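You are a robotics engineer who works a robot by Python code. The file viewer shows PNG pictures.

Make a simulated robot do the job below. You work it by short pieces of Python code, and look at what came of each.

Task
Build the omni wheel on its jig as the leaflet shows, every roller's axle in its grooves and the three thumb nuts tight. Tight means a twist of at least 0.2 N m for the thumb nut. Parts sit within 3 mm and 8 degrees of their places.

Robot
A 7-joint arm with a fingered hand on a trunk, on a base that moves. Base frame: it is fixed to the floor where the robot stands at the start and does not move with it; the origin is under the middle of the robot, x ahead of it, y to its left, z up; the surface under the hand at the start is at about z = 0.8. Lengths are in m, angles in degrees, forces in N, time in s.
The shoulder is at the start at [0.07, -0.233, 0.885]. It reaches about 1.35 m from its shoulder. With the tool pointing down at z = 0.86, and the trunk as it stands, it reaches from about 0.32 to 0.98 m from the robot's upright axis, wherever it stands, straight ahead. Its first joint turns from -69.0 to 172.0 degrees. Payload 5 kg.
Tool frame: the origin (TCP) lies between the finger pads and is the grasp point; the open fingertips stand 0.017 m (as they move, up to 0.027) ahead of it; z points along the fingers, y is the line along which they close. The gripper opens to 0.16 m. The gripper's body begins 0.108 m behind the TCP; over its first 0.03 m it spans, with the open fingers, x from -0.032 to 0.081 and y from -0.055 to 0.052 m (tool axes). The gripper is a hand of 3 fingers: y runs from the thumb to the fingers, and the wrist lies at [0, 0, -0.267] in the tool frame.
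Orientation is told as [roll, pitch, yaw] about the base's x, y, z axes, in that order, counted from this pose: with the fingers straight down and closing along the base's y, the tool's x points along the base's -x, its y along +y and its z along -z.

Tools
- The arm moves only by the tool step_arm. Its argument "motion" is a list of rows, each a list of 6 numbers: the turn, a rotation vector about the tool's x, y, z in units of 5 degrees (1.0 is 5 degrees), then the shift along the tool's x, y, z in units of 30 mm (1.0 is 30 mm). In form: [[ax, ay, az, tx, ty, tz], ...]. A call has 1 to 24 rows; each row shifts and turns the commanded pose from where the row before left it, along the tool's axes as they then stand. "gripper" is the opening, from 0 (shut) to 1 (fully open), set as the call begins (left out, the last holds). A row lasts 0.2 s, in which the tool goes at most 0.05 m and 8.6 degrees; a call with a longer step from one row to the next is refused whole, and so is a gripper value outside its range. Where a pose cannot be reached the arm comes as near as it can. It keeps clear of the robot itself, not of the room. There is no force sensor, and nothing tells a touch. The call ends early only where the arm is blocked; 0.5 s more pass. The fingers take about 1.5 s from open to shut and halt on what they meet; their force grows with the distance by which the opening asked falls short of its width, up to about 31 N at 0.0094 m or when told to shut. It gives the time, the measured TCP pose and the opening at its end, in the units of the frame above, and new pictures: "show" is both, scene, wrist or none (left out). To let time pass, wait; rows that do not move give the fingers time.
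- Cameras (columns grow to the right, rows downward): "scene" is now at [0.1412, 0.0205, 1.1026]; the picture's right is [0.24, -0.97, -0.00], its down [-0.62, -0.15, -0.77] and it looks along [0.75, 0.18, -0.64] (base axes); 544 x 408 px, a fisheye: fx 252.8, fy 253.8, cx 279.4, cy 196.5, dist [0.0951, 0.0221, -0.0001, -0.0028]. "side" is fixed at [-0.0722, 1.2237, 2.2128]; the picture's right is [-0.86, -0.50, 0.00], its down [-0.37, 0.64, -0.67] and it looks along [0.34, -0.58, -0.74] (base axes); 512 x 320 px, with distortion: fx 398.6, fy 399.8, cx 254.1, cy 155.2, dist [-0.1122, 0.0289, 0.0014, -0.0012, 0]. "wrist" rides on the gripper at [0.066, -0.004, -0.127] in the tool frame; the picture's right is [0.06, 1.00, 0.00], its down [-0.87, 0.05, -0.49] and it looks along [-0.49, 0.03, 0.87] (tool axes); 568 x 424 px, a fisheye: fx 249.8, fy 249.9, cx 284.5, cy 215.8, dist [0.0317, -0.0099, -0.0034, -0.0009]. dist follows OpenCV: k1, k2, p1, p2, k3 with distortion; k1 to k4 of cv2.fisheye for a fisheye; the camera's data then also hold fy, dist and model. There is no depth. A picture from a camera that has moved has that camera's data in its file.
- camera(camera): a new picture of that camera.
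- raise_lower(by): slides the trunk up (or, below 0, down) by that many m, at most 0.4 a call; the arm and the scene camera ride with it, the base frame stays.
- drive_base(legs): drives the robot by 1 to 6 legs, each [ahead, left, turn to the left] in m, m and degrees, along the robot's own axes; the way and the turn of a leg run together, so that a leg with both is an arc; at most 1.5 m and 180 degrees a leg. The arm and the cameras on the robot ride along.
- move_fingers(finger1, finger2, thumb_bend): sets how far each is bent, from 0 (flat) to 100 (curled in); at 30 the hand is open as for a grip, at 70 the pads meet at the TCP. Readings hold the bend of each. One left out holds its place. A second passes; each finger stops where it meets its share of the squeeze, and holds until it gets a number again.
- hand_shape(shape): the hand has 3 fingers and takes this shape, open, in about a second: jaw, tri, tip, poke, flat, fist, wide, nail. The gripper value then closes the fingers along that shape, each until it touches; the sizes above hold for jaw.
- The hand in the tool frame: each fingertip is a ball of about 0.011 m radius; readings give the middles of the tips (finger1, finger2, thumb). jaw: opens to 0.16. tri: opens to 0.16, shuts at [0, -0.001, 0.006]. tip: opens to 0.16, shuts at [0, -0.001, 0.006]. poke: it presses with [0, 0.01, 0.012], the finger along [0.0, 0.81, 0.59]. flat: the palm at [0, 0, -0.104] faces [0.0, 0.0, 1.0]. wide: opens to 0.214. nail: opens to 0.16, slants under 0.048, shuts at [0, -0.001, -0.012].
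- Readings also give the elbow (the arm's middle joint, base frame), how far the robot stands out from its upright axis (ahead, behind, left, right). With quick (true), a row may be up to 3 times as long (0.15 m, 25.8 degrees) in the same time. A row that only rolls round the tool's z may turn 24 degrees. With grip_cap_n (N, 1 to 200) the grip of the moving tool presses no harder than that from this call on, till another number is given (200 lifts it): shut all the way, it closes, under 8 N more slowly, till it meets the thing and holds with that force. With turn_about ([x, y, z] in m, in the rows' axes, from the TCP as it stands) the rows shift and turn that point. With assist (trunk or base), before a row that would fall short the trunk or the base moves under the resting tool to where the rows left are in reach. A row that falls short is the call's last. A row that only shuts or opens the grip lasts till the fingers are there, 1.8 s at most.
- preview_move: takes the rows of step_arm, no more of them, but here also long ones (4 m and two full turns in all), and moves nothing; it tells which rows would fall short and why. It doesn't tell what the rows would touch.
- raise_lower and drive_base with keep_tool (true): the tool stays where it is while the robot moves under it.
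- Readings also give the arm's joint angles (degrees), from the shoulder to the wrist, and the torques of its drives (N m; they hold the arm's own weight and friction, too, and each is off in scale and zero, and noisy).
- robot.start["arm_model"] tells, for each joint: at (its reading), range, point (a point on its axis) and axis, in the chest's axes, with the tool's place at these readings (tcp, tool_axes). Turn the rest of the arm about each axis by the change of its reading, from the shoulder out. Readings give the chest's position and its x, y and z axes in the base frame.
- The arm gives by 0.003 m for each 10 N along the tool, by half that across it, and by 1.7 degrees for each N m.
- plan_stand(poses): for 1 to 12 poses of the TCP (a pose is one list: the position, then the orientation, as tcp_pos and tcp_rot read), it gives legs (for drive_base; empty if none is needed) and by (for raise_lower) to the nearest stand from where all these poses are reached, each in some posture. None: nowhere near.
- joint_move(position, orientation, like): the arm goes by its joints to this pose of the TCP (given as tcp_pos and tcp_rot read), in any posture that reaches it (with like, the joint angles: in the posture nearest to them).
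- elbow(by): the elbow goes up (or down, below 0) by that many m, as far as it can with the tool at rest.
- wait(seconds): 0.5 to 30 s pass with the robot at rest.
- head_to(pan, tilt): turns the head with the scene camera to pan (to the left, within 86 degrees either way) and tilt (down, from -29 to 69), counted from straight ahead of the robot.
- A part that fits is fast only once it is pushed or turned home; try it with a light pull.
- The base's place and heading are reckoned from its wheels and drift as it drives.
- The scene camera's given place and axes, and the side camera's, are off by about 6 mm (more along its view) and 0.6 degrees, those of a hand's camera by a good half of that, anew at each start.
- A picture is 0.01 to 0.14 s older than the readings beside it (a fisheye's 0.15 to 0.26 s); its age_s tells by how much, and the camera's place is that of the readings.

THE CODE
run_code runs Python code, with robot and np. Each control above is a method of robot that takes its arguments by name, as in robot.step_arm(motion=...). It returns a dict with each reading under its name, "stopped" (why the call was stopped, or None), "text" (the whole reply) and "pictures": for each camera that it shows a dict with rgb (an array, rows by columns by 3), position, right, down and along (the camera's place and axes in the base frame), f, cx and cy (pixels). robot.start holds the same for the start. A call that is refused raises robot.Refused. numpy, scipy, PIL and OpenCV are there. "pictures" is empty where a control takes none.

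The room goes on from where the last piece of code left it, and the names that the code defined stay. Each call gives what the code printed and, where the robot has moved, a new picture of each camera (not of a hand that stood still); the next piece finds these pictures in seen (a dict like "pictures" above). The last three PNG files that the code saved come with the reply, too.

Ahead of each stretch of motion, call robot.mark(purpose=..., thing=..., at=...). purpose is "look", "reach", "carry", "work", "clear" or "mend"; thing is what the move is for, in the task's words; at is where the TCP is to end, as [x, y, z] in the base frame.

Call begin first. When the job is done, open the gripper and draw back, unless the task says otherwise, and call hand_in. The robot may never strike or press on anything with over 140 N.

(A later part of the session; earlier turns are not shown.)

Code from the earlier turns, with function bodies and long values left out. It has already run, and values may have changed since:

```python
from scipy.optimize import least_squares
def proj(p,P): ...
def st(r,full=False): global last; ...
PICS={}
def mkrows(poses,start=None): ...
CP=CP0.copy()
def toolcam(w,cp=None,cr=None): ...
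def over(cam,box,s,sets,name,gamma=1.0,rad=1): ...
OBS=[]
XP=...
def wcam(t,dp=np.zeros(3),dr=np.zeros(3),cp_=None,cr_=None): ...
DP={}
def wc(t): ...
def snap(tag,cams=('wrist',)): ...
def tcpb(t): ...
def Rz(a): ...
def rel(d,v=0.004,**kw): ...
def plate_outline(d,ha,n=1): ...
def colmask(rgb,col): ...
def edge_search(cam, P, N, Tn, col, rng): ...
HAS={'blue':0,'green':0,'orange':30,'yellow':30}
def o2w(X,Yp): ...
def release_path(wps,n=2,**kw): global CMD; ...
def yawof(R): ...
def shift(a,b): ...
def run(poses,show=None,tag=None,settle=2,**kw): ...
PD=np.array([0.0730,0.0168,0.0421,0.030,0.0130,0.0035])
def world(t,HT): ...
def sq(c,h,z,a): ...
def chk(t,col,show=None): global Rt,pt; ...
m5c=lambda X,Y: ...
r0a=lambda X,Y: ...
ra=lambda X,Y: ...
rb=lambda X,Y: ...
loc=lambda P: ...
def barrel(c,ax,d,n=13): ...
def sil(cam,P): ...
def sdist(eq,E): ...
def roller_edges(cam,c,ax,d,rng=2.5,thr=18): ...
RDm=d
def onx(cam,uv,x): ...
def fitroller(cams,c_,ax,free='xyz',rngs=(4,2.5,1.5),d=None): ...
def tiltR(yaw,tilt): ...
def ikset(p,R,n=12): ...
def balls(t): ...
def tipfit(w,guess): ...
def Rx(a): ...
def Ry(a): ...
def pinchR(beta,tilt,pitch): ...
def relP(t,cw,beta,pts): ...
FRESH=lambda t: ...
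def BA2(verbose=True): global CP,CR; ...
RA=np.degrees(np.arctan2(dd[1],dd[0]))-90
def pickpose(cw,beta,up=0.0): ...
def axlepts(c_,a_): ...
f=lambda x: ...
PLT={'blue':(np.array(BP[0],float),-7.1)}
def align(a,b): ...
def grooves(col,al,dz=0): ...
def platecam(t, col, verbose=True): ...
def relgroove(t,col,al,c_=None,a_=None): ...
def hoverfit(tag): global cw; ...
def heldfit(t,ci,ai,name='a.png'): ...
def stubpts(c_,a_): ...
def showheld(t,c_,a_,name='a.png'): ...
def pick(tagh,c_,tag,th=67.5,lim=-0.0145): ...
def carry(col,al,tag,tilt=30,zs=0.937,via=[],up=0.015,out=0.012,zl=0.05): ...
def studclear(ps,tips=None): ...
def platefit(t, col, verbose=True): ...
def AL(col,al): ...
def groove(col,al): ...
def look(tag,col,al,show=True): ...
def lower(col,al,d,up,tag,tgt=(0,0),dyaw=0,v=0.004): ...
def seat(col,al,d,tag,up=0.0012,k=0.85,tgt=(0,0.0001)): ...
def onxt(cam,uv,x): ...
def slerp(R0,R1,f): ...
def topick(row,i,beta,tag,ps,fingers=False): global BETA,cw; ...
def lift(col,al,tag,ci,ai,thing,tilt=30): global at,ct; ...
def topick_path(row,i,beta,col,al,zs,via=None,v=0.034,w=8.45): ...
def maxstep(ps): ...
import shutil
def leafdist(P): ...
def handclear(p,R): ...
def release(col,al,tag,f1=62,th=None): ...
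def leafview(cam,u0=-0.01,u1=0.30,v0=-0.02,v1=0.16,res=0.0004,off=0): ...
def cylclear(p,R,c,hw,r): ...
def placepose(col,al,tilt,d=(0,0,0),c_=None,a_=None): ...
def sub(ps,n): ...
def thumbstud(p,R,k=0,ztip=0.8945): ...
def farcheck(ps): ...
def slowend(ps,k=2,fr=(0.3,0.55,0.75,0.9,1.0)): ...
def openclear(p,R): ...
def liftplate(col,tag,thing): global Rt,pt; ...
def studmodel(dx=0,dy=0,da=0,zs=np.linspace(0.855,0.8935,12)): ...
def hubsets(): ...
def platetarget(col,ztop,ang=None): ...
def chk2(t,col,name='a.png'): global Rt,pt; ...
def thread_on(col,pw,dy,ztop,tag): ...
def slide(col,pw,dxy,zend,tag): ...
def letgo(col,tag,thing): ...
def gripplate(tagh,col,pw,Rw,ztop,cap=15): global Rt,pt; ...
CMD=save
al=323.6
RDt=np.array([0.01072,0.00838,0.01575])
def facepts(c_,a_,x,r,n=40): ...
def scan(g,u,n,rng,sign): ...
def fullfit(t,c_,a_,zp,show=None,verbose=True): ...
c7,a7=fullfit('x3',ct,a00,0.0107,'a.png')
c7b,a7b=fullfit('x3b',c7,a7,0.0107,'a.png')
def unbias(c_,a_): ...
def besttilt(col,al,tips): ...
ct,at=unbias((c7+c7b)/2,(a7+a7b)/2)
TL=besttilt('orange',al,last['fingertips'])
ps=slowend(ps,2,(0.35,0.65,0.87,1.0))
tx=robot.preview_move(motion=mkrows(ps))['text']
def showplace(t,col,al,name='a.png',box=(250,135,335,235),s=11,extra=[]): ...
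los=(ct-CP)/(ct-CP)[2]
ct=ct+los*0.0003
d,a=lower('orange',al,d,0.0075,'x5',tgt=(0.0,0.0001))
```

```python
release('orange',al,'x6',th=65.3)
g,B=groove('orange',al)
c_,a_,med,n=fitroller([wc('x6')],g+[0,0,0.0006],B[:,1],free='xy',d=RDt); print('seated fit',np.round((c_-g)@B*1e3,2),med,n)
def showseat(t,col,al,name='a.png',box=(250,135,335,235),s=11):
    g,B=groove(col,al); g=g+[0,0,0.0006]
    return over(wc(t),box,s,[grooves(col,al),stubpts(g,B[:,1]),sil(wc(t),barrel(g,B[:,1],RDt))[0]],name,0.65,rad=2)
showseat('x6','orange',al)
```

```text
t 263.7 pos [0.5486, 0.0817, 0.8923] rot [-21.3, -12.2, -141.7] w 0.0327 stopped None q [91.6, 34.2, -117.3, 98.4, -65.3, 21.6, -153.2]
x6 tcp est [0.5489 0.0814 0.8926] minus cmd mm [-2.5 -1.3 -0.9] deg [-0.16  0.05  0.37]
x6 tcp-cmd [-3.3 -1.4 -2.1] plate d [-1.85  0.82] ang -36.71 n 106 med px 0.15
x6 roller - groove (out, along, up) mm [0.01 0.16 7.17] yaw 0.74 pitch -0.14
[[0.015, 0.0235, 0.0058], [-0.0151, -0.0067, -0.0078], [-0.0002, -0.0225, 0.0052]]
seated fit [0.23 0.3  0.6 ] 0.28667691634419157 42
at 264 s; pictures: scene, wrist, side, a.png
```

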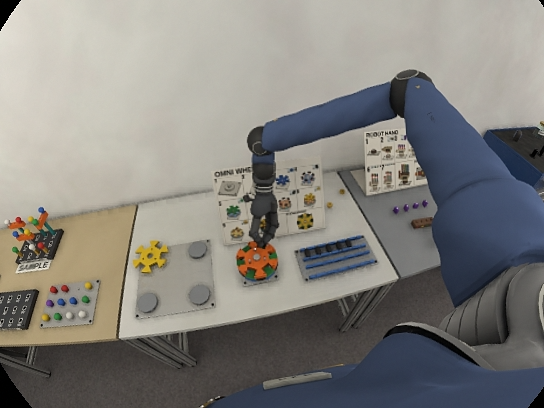

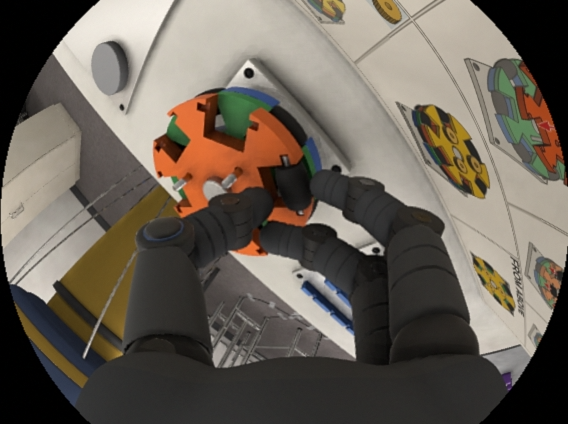

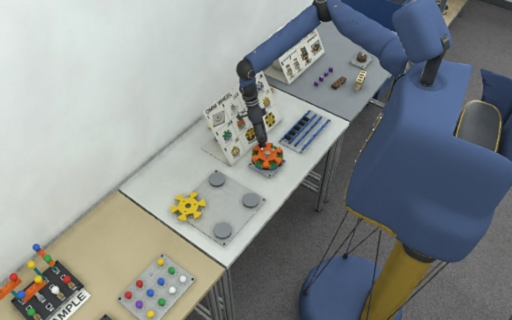

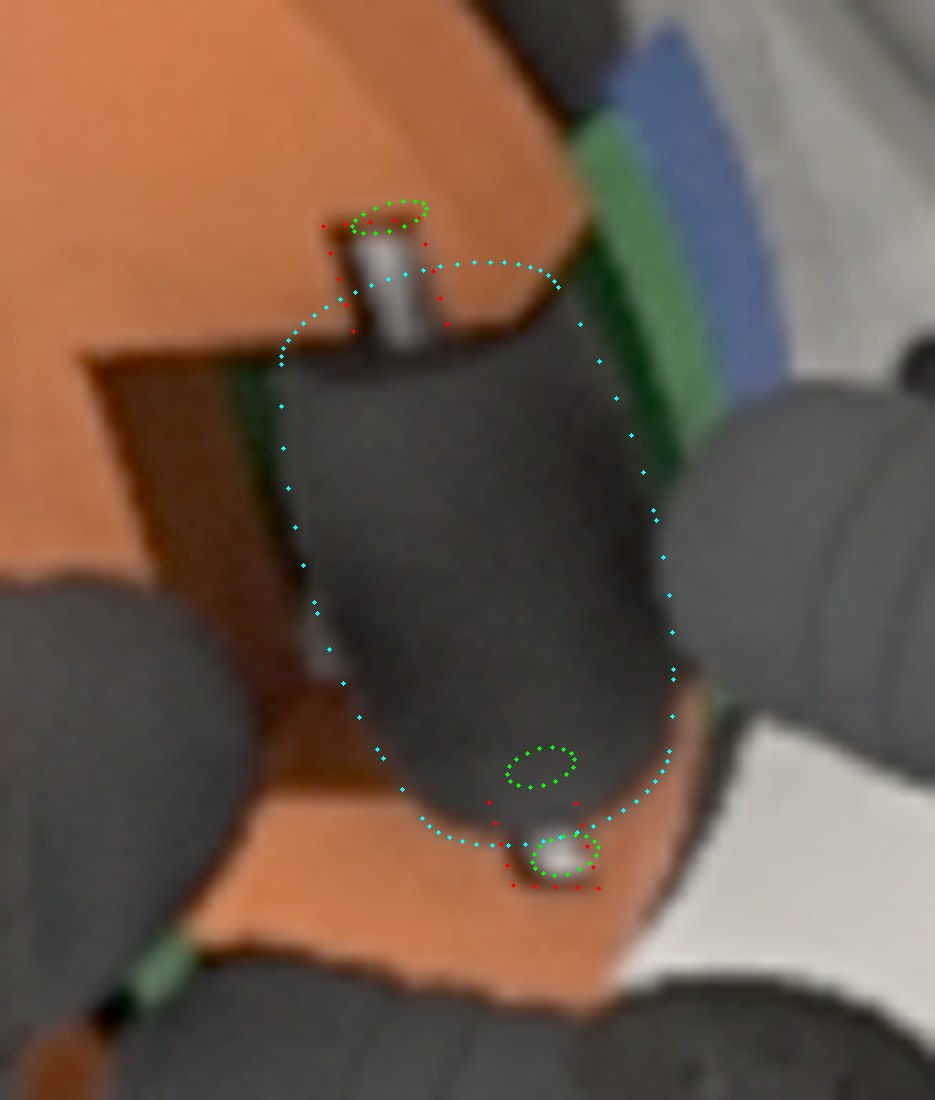

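```python
OFFP=np.array([0.0006,-0.0013,-0.0014])
ps=topick_path(1,4,RA+270,'orange',al,0.925)
print(len(ps),studclear(ps),maxstep(ps),min(handclear(p,R).min() for p,R in ps))
cf=topick(1,4,RA+270,'y1',ps)
```

```text
15 [  9  15  34  56  74  97 123 152 181 211 242 273 298 303 303] [ 6.4 31.8] 30
15 rows
t 267.4 pos [0.4571, -0.2374, 0.8389] rot [-2.7, -1.2, 152.2] w 0.0359 stopped None q [89.7, 70.3, -120.8, 114.7, -59.2, -10.9, -111.7]
   err mm [-0.7 -2.6 -1.4] deg [-0.03  0.15  0.02]
y1 tcp est [ 0.4565 -0.2368  0.8393] minus cmd mm [-1.2 -2.  -0.9] deg [-0.07  0.08  0.11]
[[0.0142, 0.0279, 0.0058], [-0.0151, -0.0067, -0.0078], [-0.0002, -0.0225, 0.0052]] [62.0, 79.0, 66.0]
y1 [('jFR', array([-0.2, -0.5])), ('jNR', array([-0.7, -0.1])), ('rFR', array([-0.3, -0.6]))]
y1 tcp [ 0.456  -0.2369  0.8392] [ -2.71  -1.06 152.32] minus cmd [-1.8 -2.1 -1. ] px 0.2
roller [-0.2  1.2  0. ] 0.29 62
tips rel roller [[6.8, 32.3, 13.2], [21.7, -9.7, 29.0], [2.1, -19.8, 16.5]]
at 267 s; pictures: scene, wrist, side, a.png
```

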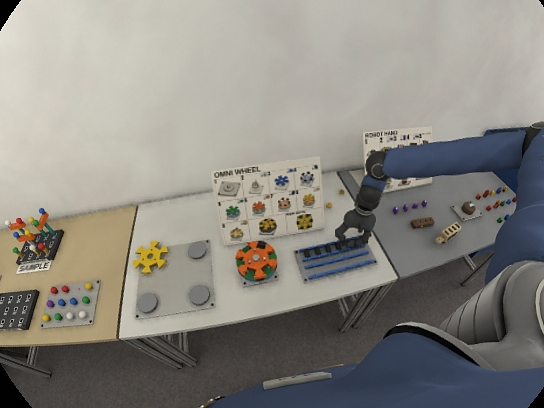

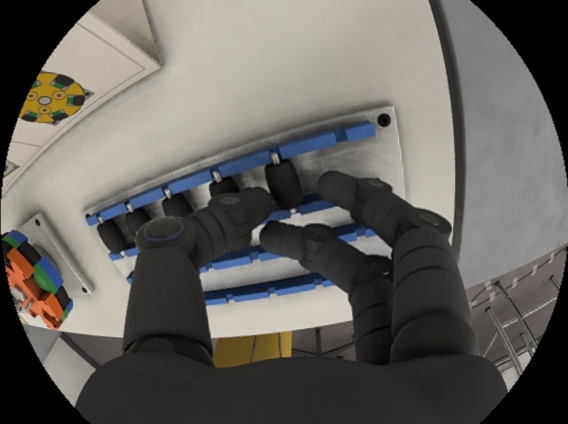

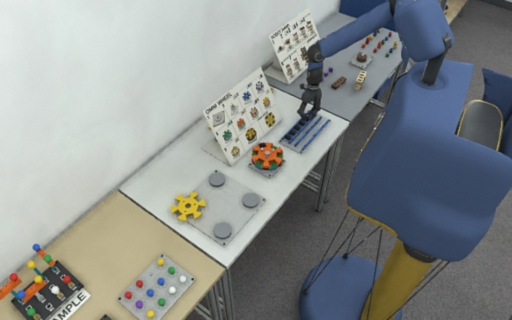

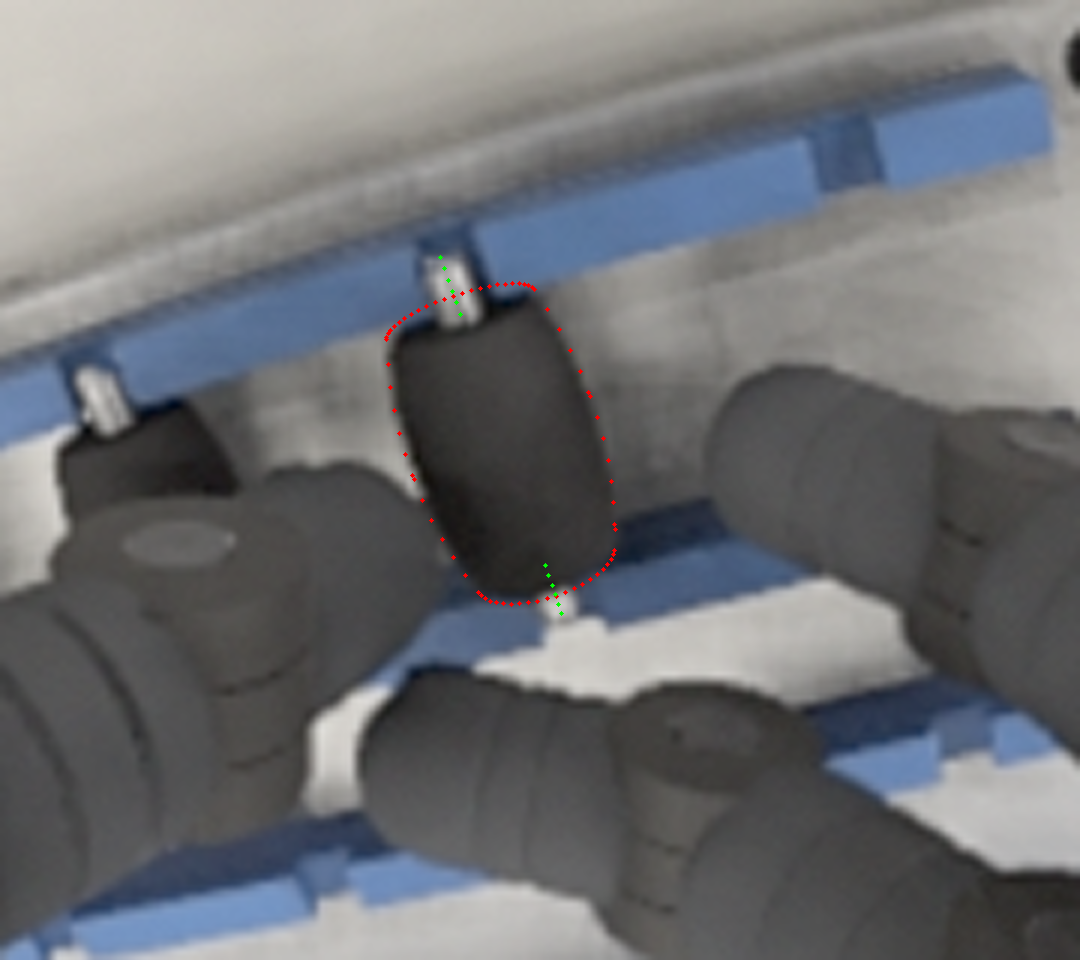

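```python
CIN=np.array([0.0081,-0.0010,0.0091])
def lift(col,al,tag,ci,ai,thing,tilt=24):
    global ct,at
    robot.mark(purpose='carry',thing=thing,at=[float(v) for v in placepose(col,al,tilt,c_=ci,a_=ai)[0]])
    rel([0,0,0.012],v=0.004,tag=tag); print(last['fingertips'],last['bend'])
    c4,a4,med,n=fitroller([toolcam(PICS[tag]['wrist'])],ci+[0,0.0005,0.0005],ai,free='xy',d=RDt)
    ct,at=unbias(*fullfit(tag,c4,ai,ci[2]+0.001,'b.png')); print('held',np.round(ct*1e3,2),np.round(at,3))
ci,ai=pick('y1',cf,'y2',th=66.9)
al=263.4
lift('orange',al,'y3',ci,ai,'roller to the right notch of the orange plate')
```

```text
move mm [  2.4   2.8 -11.4]
t 268.7 pos [0.4594, -0.2338, 0.8283] rot [-2.7, -1.2, 152.2] w 0.0353 stopped None q [88.6, 69.5, -120.8, 113.7, -58.2, -11.2, -111.9]
   err mm [-0.8 -1.8 -0.6] deg [-0.03  0.15  0.02]
t 270.0 pos [0.4592, -0.2335, 0.8283] rot [-2.7, -1.2, 152.2] w 0.0259 stopped None q [88.6, 69.5, -120.8, 113.8, -58.1, -11.2, -111.9]
[[0.0146, 0.0177, 0.0077], [-0.0151, -0.0067, -0.0078], [0.0, -0.0204, 0.005]] [66.0, 79.0, 66.0]
y2 tcp est [ 0.4599 -0.2334  0.8282] minus cmd mm [-0.4 -1.4 -0.7] deg [0.01 0.12 0.1 ]
y2 [('jFR', array([-0.4, -0.1])), ('jNR', array([-1.1,  0.1])), ('rFR', array([-1.5,  0.1]))]
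y2 tcp [ 0.4594 -0.2344  0.828 ] [ -2.75  -1.11 152.34] minus cmd [-0.8 -2.4 -0.9] px 0.31
tips rel roller [[-0.4, 20.0, 0.5], [18.6, -12.6, 17.7], [-0.4, -20.6, 5.3]]
in hand [ 7.1 -0.8  9.2] [-0.933  0.359  0.001]
t 271.6 pos [0.4596, -0.2342, 0.8402] rot [-2.8, -1.2, 152.3] w 0.0254 stopped None q [90.7, 69.8, -121.8, 114.6, -59.0, -10.6, -111.3]
   err mm [-0.6 -2.2 -0.7] deg [0.06 0.1  0.12]
y3 tcp est [ 0.4595 -0.2337  0.8407] minus cmd mm [-0.8 -1.6 -0.1] deg [0.05 0.11 0.14]
[[0.0152, 0.0171, 0.0078], [-0.0151, -0.0067, -0.0078], [0.0, -0.0204, 0.005]] [66.0, 79.0, 65.0]
y3 [ 5.96 -0.94 10.27] [-0.92   0.386 -0.066] med 0.26 59 10 20
held [ 6.37 -0.98  9.37] [-0.923  0.383 -0.036]
at 272 s; pictures: scene, wrist, side, a.png, b.png
```

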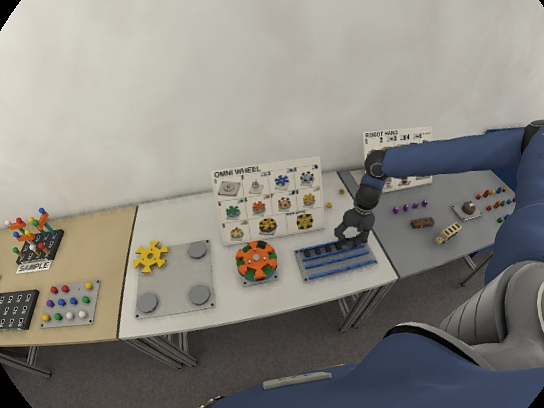

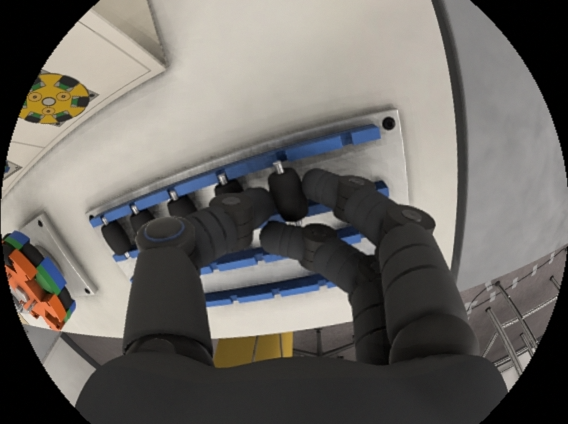

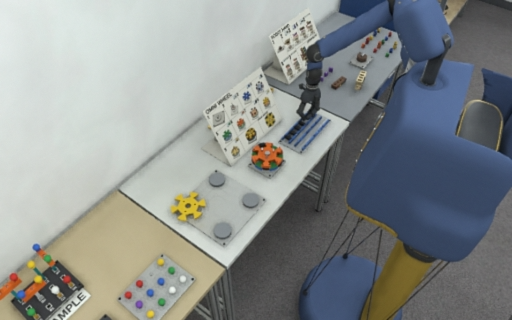

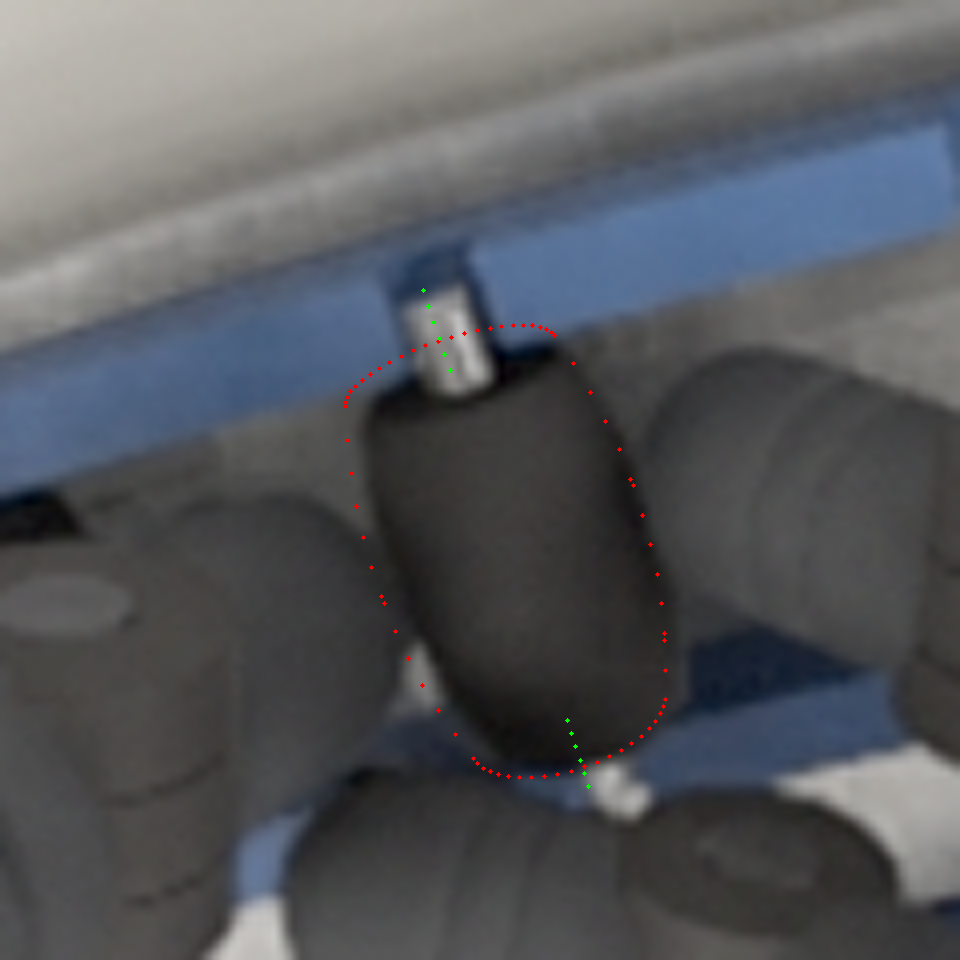

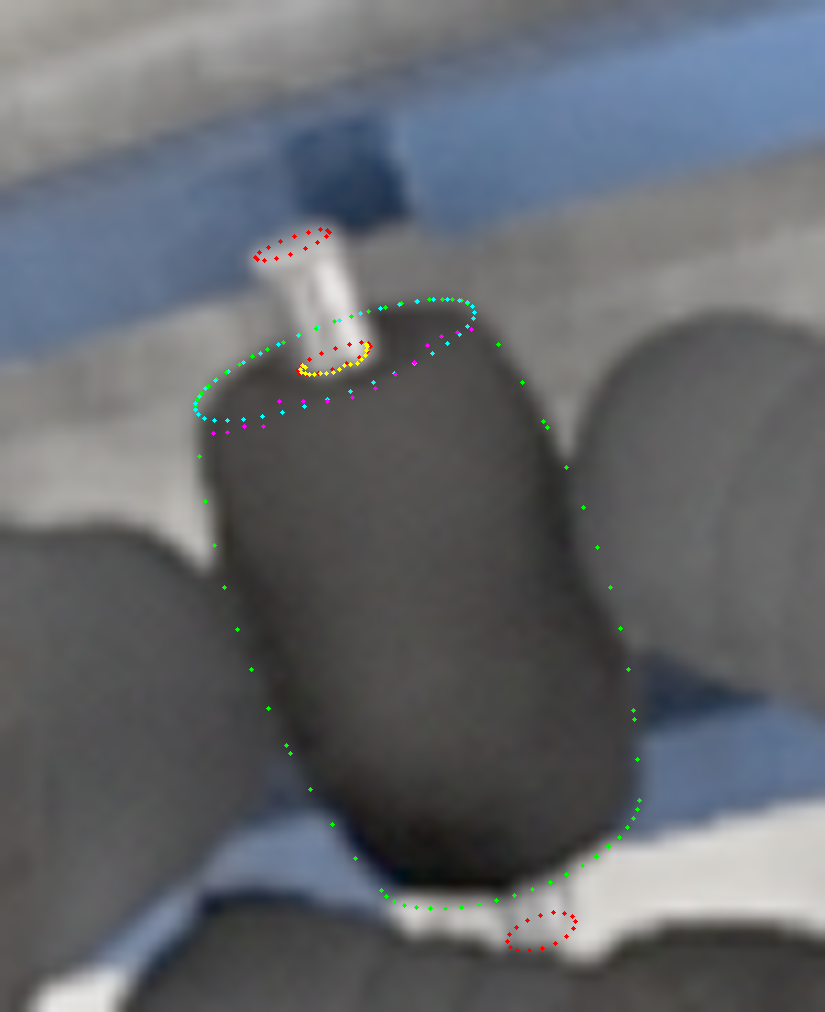

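```python
def carry2(al,tag,via=None,zs=0.925,out=0.008,zl=0.04):
    global TL,ct,at
    TL=besttilt('orange',al,last['fingertips'])
    Rh=placepose('orange',al,TL)[1]
    ps=carry('orange',al,tag,tilt=TL,zs=zs,out=out,zl=zl,via=via(Rh) if via else [])
    sc=studclear(ps); hc=min(int(handclear(p,R).min()) for p,R in ps); print(len(ps),sc,maxstep(ps),hc); assert sc.min()>=8 and hc>15
    tx=robot.preview_move(motion=mkrows(sub(ps,min(24,len(ps)))))['text']; assert 'every row is in reach' in tx,tx
    run(ps,tag=tag)
    c2,a2=unbias(*fullfit(tag,ct,at,ct[2]+0.0009)); print('shift in hand mm',np.round((c2-ct)*1e3,2),np.round(a2-at,3))
    ct=(ct+c2)/2; at=(at+a2)/np.linalg.norm(at+a2)
    return look(tag,'orange',al)
OFF=np.array([-0.0018,-0.0011,-0.0018])
d,a=carry2(al,'y4')
```

```text
tilt 26 room mm 1.1
15 [302 299 281 255 229 203 178 152 127 102  78  56  37  19  12] [ 2.1 26.1] 114
t 275.3 pos [0.4834, 0.0602, 0.895] rot [-24.7, -7.5, 152.4] w 0.0254 stopped None q [86.0, 57.7, -114.3, 124.1, -42.7, -9.3, -93.1]
   err mm [-2.  -1.6 -1.4] deg [-0.37 -0.29  0.42]
y4 tcp est [0.4835 0.061  0.8955] minus cmd mm [-1.9 -0.8 -0.9] deg [-0.37 -0.23  0.41]
y4 [ 6.09 -0.92 10.27] [-0.917  0.393 -0.059] med 0.29 48 11 20
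shift in hand mm [0.12 0.02 0.01] [0.003 0.007 0.007]
y4 tcp-cmd [-2.3 -1.9 -1.9] plate d [-0.59  1.16] ang -36.53 n 88 med px 0.19
y4 roller - groove (out, along, up) mm [ 1.37 -1.8  14.84] yaw 0.31 pitch 0.44
[[0.0152, 0.0171, 0.0078], [-0.0151, -0.0067, -0.0078], [0.0, -0.0204, 0.005]]
at 275 s; pictures: scene, wrist, side, a.png
```

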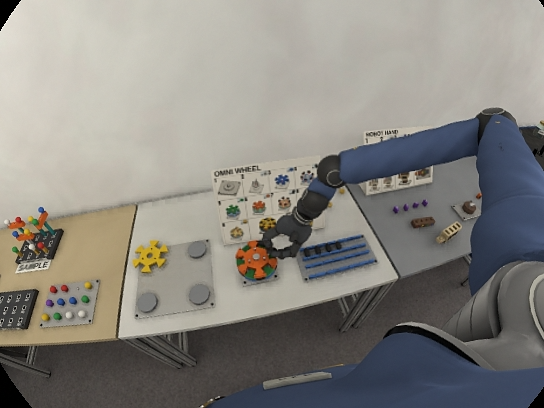

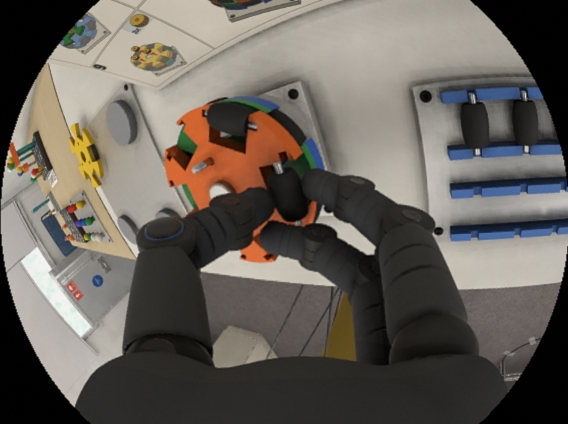

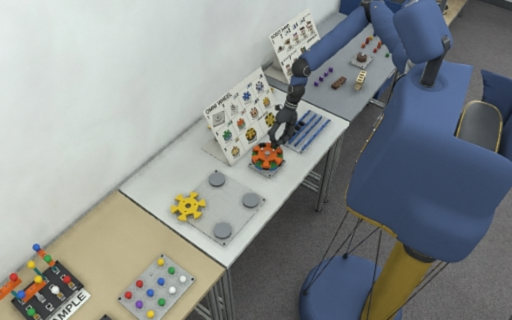

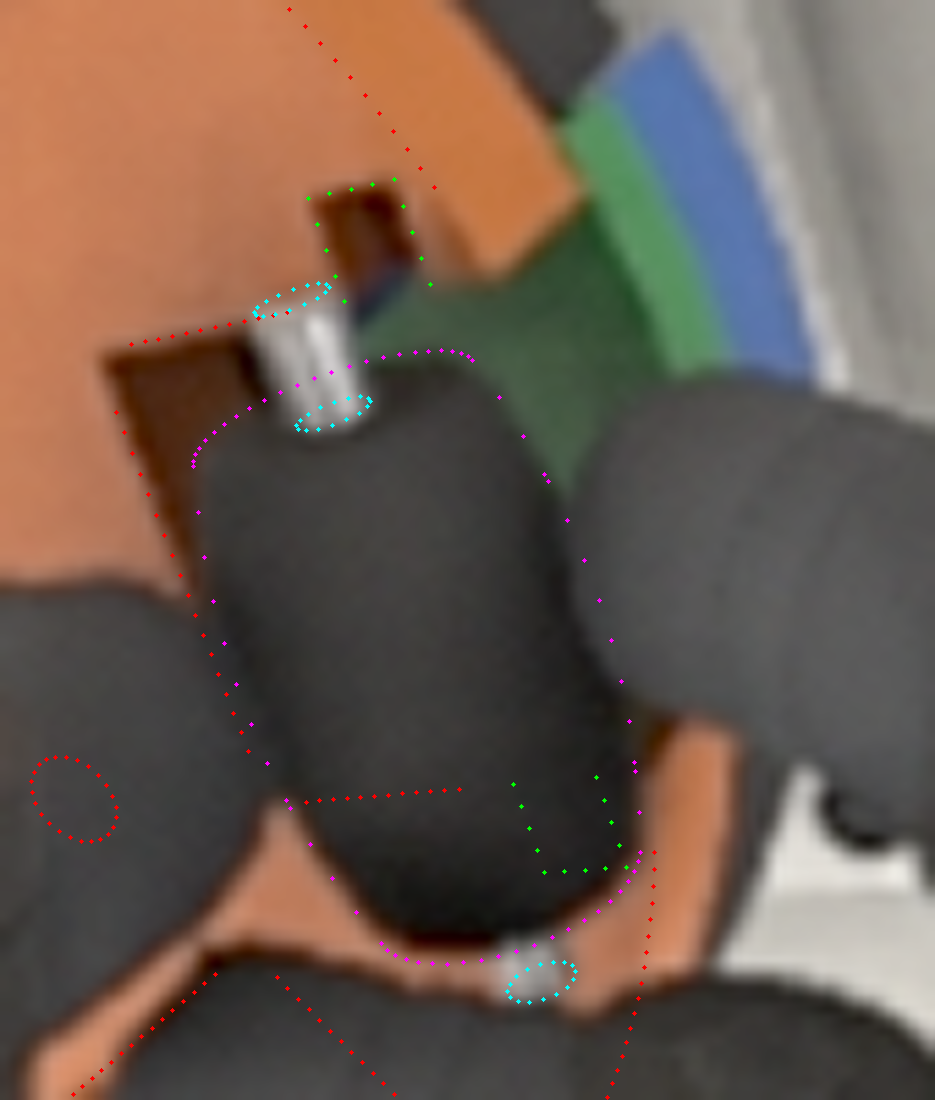

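```python
def jointplate(ts,col,c0=None):
    c0,ang0=PLT[col] if c0 is None else c0; P,N=plate_outline(PD,HAS[col]); Tn=np.cross([0,0,1.],N)
    x=np.r_[np.zeros(4),np.ravel([DP.get(t,np.zeros(6)) for t in ts])]
    pl=lambda x:(c0+x[:3],Rz(ang0+np.degrees(x[3])))
    for rng in (2.5,1.5):
        c,Rp=pl(x); Es=[edge_search(wcam(t,x[4+6*i:7+6*i],x[7+6*i:10+6*i]),P@Rp.T+c,N@Rp.T,Tn@Rp.T,col,rng) for i,t in enumerate(ts)]
        def res(x):
            c,Rp=pl(x); o=[]
            for i,t in enumerate(ts):
                d=x[4+6*i:10+6*i]; cam=wcam(t,d[:3],d[3:]); e,n,ok=Es[i]; ob=[q for q in OBS if q[0]==t and q[2] in XP]
                o+=[((proj(cam,P@Rp.T+c)-e)*n).sum(1)[ok]/0.35,np.ravel([proj(cam,XP[q[2]])[0]-q[3] for q in ob])/0.3,d[:3]/0.0007,d[3:]/np.radians([0.1,0.1,0.15])]
            return np.concatenate(o)
        x=least_squares(res,x,x_scale=1e-3,loss='soft_l1').x
    c,Rp=pl(x); print(ts,np.round(c,4),round(ang0+np.degrees(x[3]),2),'tool dz mm',np.round(x[6::6]*1e3,1)); return c
jointplate(['x6','y4'],'orange'); jointplate(['x4','o6'],'orange',(np.array([0.4992,0.125,0.8737]),-36.3)); jointplate(['y4'],'orange'); jointplate(['x6'],'orange')
for ts in (['s10','t4'],['t7','u4'],['u7','v4'],['v7','w4']): jointplate(ts,'blue')
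```

```text
['x6', 'y4'] [0.499  0.126  0.8747] -36.55 tool dz mm [-0.3 -0.2]
['x4', 'o6'] [0.4991 0.1251 0.8742] -36.34 tool dz mm [ 0.3 -0.1]
['y4'] [0.4992 0.1261 0.8746] -36.57 tool dz mm [-0.2]
['x6'] [0.4984 0.1258 0.8743] -36.6 tool dz mm [-0.6]
['s10', 't4'] [0.4989 0.1251 0.851 ] -6.85 tool dz mm [0.4 0.5]
['t7', 'u4'] [0.499  0.1252 0.8511] -6.72 tool dz mm [ 0.3 -0.2]
['u7', 'v4'] [0.499  0.1255 0.851 ] -6.76 tool dz mm [ 0.2 -0.2]
['v7', 'w4'] [0.4987 0.1249 0.8512] -6.22 tool dz mm [ 0.2 -0.2]
at 275 s; pictures: none, as the robot has not moved
```

```python
PLT['orange']=(np.array([0.4991,0.1260,0.8744]),-36.55)
d,a=look('y4','orange',al,show=False)
d,a=lower('orange',al,d,0.0072,'y5',tgt=(0.0,0.0001),dyaw=-0.2); shutil.copy('a.png','b.png')
c2,a2=unbias(*fullfit('y5',ct,at,ct[2]+0.0009)); print('shift in hand mm',np.round((c2-ct)*1e3,2),np.round(a2-at,3))
if np.abs(d[:2]).max()<0.0013 and np.abs((c2-ct)[:2]).max()<0.0007: d,a=seat('orange',al,d,'y6',up=0.0015,k=0.6,tgt=(0.0,0.0001))
```

```text
y4 tcp-cmd [-2.3 -2.2 -1.3] plate d [-0.6   0.85] ang -36.54 n 88 med px 0.19
y4 roller - groove (out, along, up) mm [ 1.35 -1.8  14.8 ] yaw 0.31 pitch 0.44
[[0.0152, 0.0171, 0.0078], [-0.0151, -0.0067, -0.0078], [0.0, -0.0204, 0.005]]
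t 277.0 pos [0.4856, 0.0609, 0.8892] rot [-24.7, -7.6, 151.8] w 0.0229 stopped None q [85.2, 57.4, -114.2, 123.5, -42.1, -9.6, -93.1]
   err mm [-1.8 -2.   0.4] deg [-0.33 -0.2   0.02]
y5 tcp est [0.4858 0.0617 0.8894] minus cmd mm [-1.6 -1.2  0.6] deg [-0.32 -0.21  0.03]
y5 tcp-cmd [-1.8 -1.7 -0.2] plate d [-0.57  0.99] ang -36.65 n 84 med px 0.13
y5 roller - groove (out, along, up) mm [-0.31  0.72  8.26] yaw -0.15 pitch 0.48
[[0.0147, 0.0151, 0.0063], [-0.0151, -0.0067, -0.0078], [0.0001, -0.0202, 0.006]]
y5 [ 5.38 -1.53 13.79] [-0.927  0.369 -0.065] med 0.26 29 15 20
shift in hand mm [-0.65 -0.6   3.52] [-0.008 -0.021 -0.002]
t 278.4 pos [0.4856, 0.0604, 0.8821] rot [-24.7, -7.5, 151.9] w 0.0238 stopped None q [84.7, 57.4, -114.3, 123.1, -41.7, -9.8, -93.8]
   err mm [-1.4 -2.4  0.1] deg [-0.37 -0.29  0.12]
y6 tcp est [0.486  0.0608 0.8827] minus cmd mm [-1.  -1.9  0.7] deg [-0.28 -0.33  0.12]
y6 tcp-cmd [-1.2  0.   2.1] plate d [-0.31  0.45] ang -36.77 n 84 med px 0.16
y6 roller - groove (out, along, up) mm [-2.12  0.64  3.72] yaw 0.15 pitch 0.71
[[0.0147, 0.0151, 0.0063], [-0.0151, -0.0067, -0.0078], [0.0, -0.0211, 0.0047]]
at 278 s; pictures: scene, wrist, side, b.png, a.png
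```

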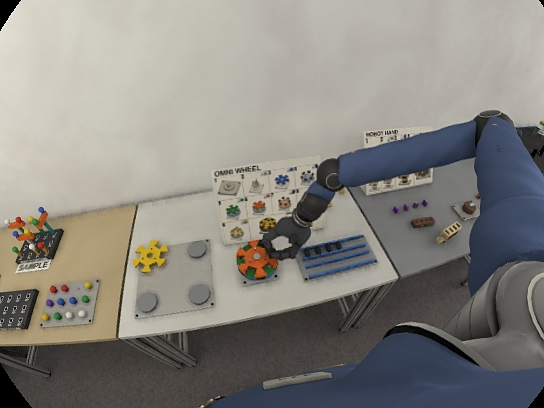

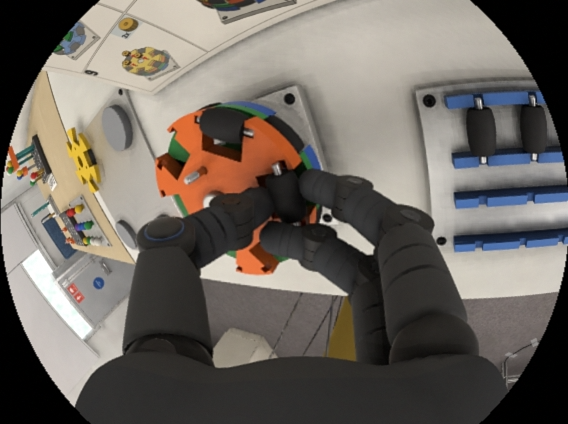

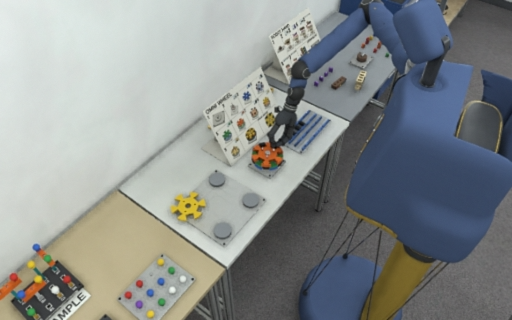

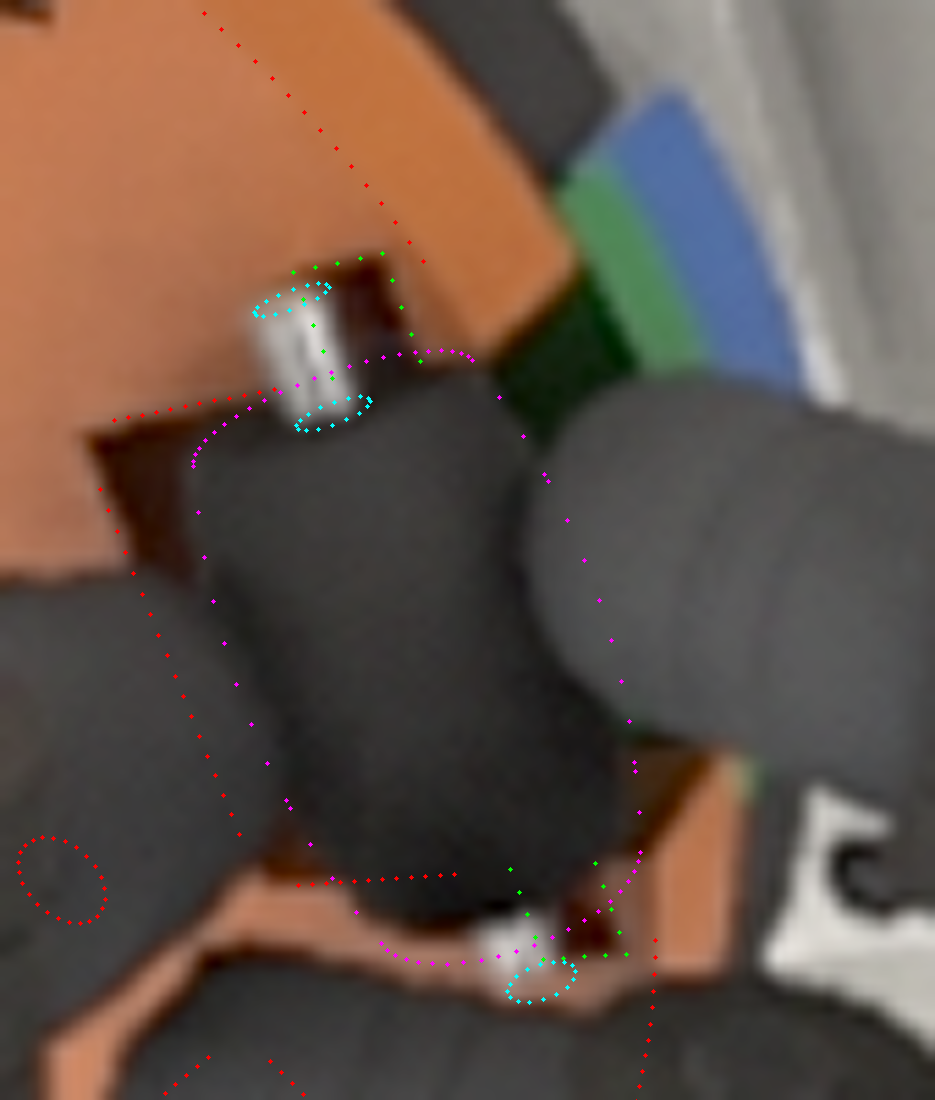

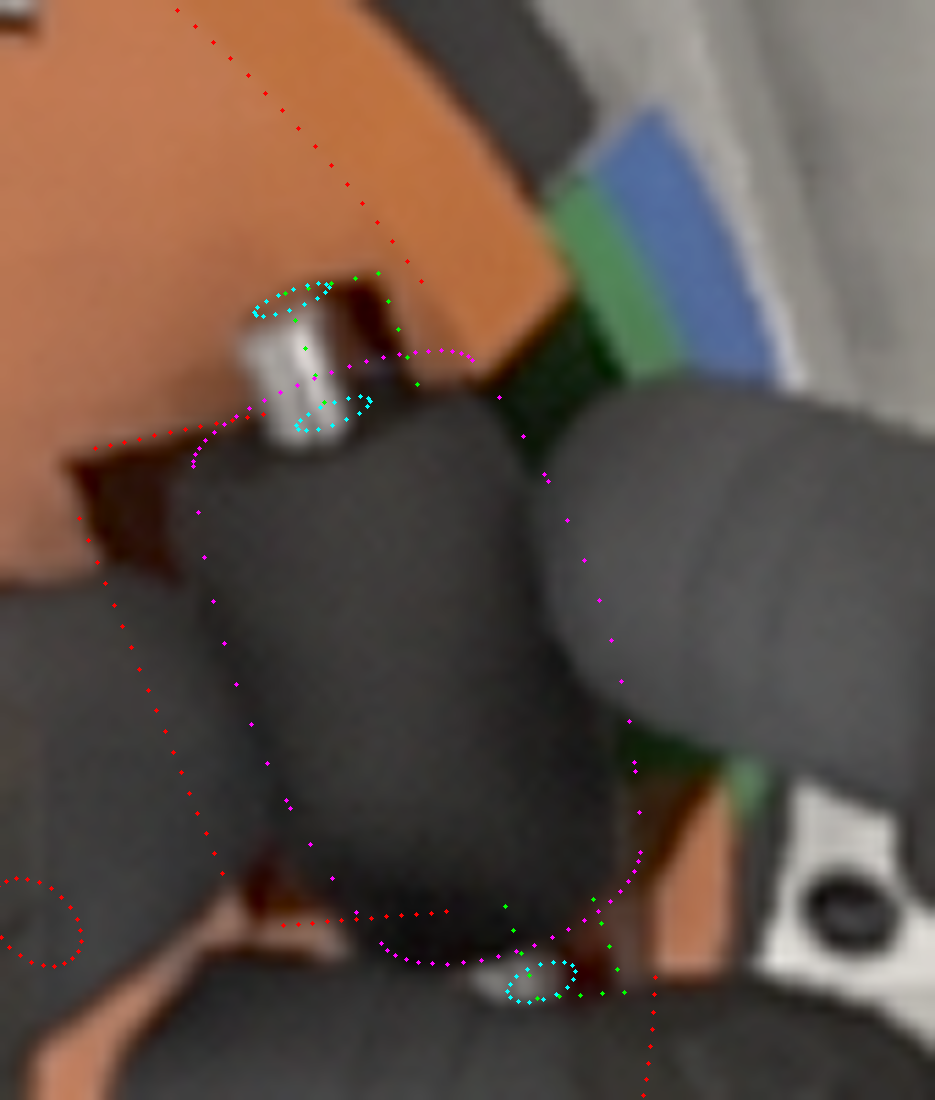

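```python
print([ (t,PICS[t]['r']['joint torques']) for t in ('y4','y5','y6')])
print([o[2:] for o in OBS if o[0]=='y6'])
c6,a6=fullfit('y6',ct+[-0.0015,-0.0005,0],at,0.0095,'a.png')
c6,a6=unbias(c6,a6); print(c6,a6)
relgroove('y6','orange',al,c6,a6)
c5_,a5_=unbias(*fullfit('y5',ct+[-0.0006,-0.0006,0.003],at,0.0135,'b.png')); relgroove('y5','orange',al,c5_,a5_)
```

```text
[('y4', [33.89, 1.88, 21.25, 1.02, 2.04, 0.38, 0.12]), ('y5', [32.76, 2.72, 20.29, 1.56, 1.85, 0.19, 0.12]), ('y6', [30.41, 2.95, 17.03, 0.9, 0.27, -0.34, 0.22])]
[('jFR', array([289.0249,  98.5721])), ('rFL', array([428.8107, 100.3813]))]
y6 [ 5.34 -2.08  9.6 ] [-0.928  0.366 -0.064] med 0.22 30 14 20
[ 0.0058 -0.0021  0.0087] [-0.9311  0.3631 -0.0342]
y6 roller - groove (out, along, up) mm [-3.06  0.42  4.86] yaw -1.17 pitch 0.05
y5 [ 5.29 -1.58 13.91] [-0.926  0.372 -0.069] med 0.22 29 15 20
y5 roller - groove (out, along, up) mm [-3.18  0.23  5.35] yaw -0.84 pitch -0.35
at 278 s; pictures: a.png, b.png
```

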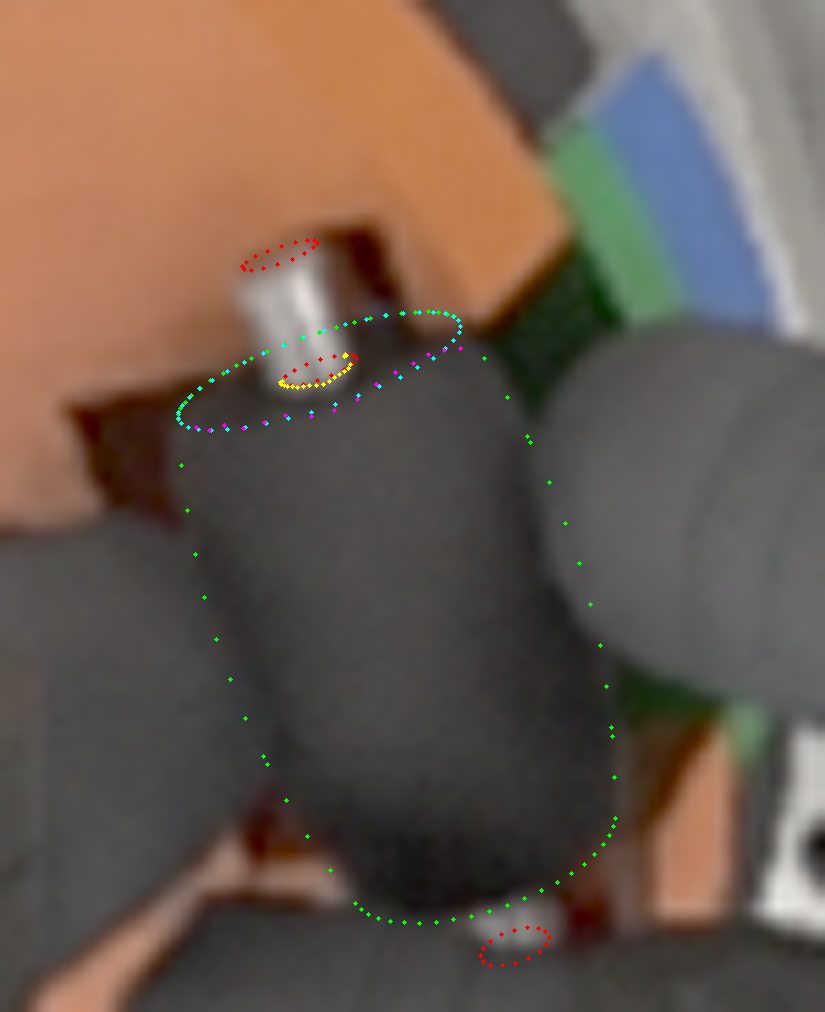

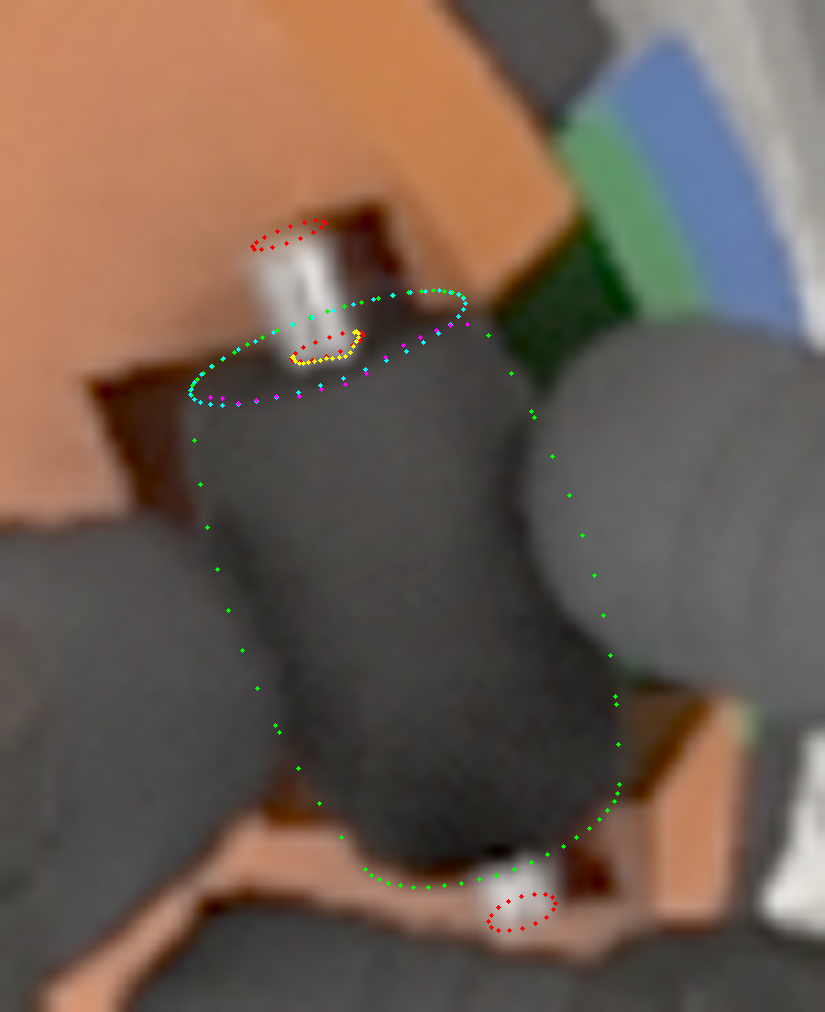

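```python
ct,at=c6,a6
robot.mark(purpose='mend',thing='roller, off the lip into its grooves',at=[float(v) for v in placepose('orange',al,TL,(0,0,0.002))[0]])
g,B=groove('orange',al); p0,R0=CMD[0].copy(),CMD[1].copy(); R1=Rz(0.8)@R0; dp=R0@ct-R1@ct
run([(p0+dp*f+B@np.array([o,-0.0002*f,z]),slerp(R0,R1,f)) for o,z,f in ((0.0004,0.0009,0.4),(0.001,0.0011,0.8),(0.0015,0.0007,1),(0.0015,0.0,1))],tag='y7')
d,a=look('y7','orange',al); print(last['joint torques'])
c6,a6=unbias(*fullfit('y7',ct,at,0.0095,'b.png')); relgroove('y7','orange',al,c6,a6)
```

```text
t 280.1 pos [0.4848, 0.0593, 0.8822] rot [-25.1, -7.5, 153.0] w 0.023 stopped None q [84.6, 57.6, -114.3, 122.9, -41.5, -9.2, -95.2]
   err mm [-1.9 -1.9  0.2] deg [-0.02 -0.48  0.37]
y7 tcp est [0.4854 0.0595 0.8823] minus cmd mm [-1.3 -1.7  0.3] deg [-0.03 -0.42  0.36]
y7 tcp-cmd [-1.2 -1.8  0.5] plate d [-0.02  0.95] ang -37.34 n 88 med px 0.15
y7 roller - groove (out, along, up) mm [0.38 0.83 3.41] yaw 0.41 pitch 0.01
[[0.0147, 0.014, 0.0081], [-0.0151, -0.0067, -0.0078], [0.0002, -0.0192, 0.0051]]
[32.21, 2.91, 18.71, 1.5, 1.62, 0.15, 0.07]
y7 [ 4.43 -0.4  13.43] [-0.934  0.35  -0.066] med 0.18 30 16 20
y7 roller - groove (out, along, up) mm [-0.21 -0.5  -0.62] yaw -0.39 pitch -0.49
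at 280 s; pictures: scene, wrist, side, a.png, b.png
```

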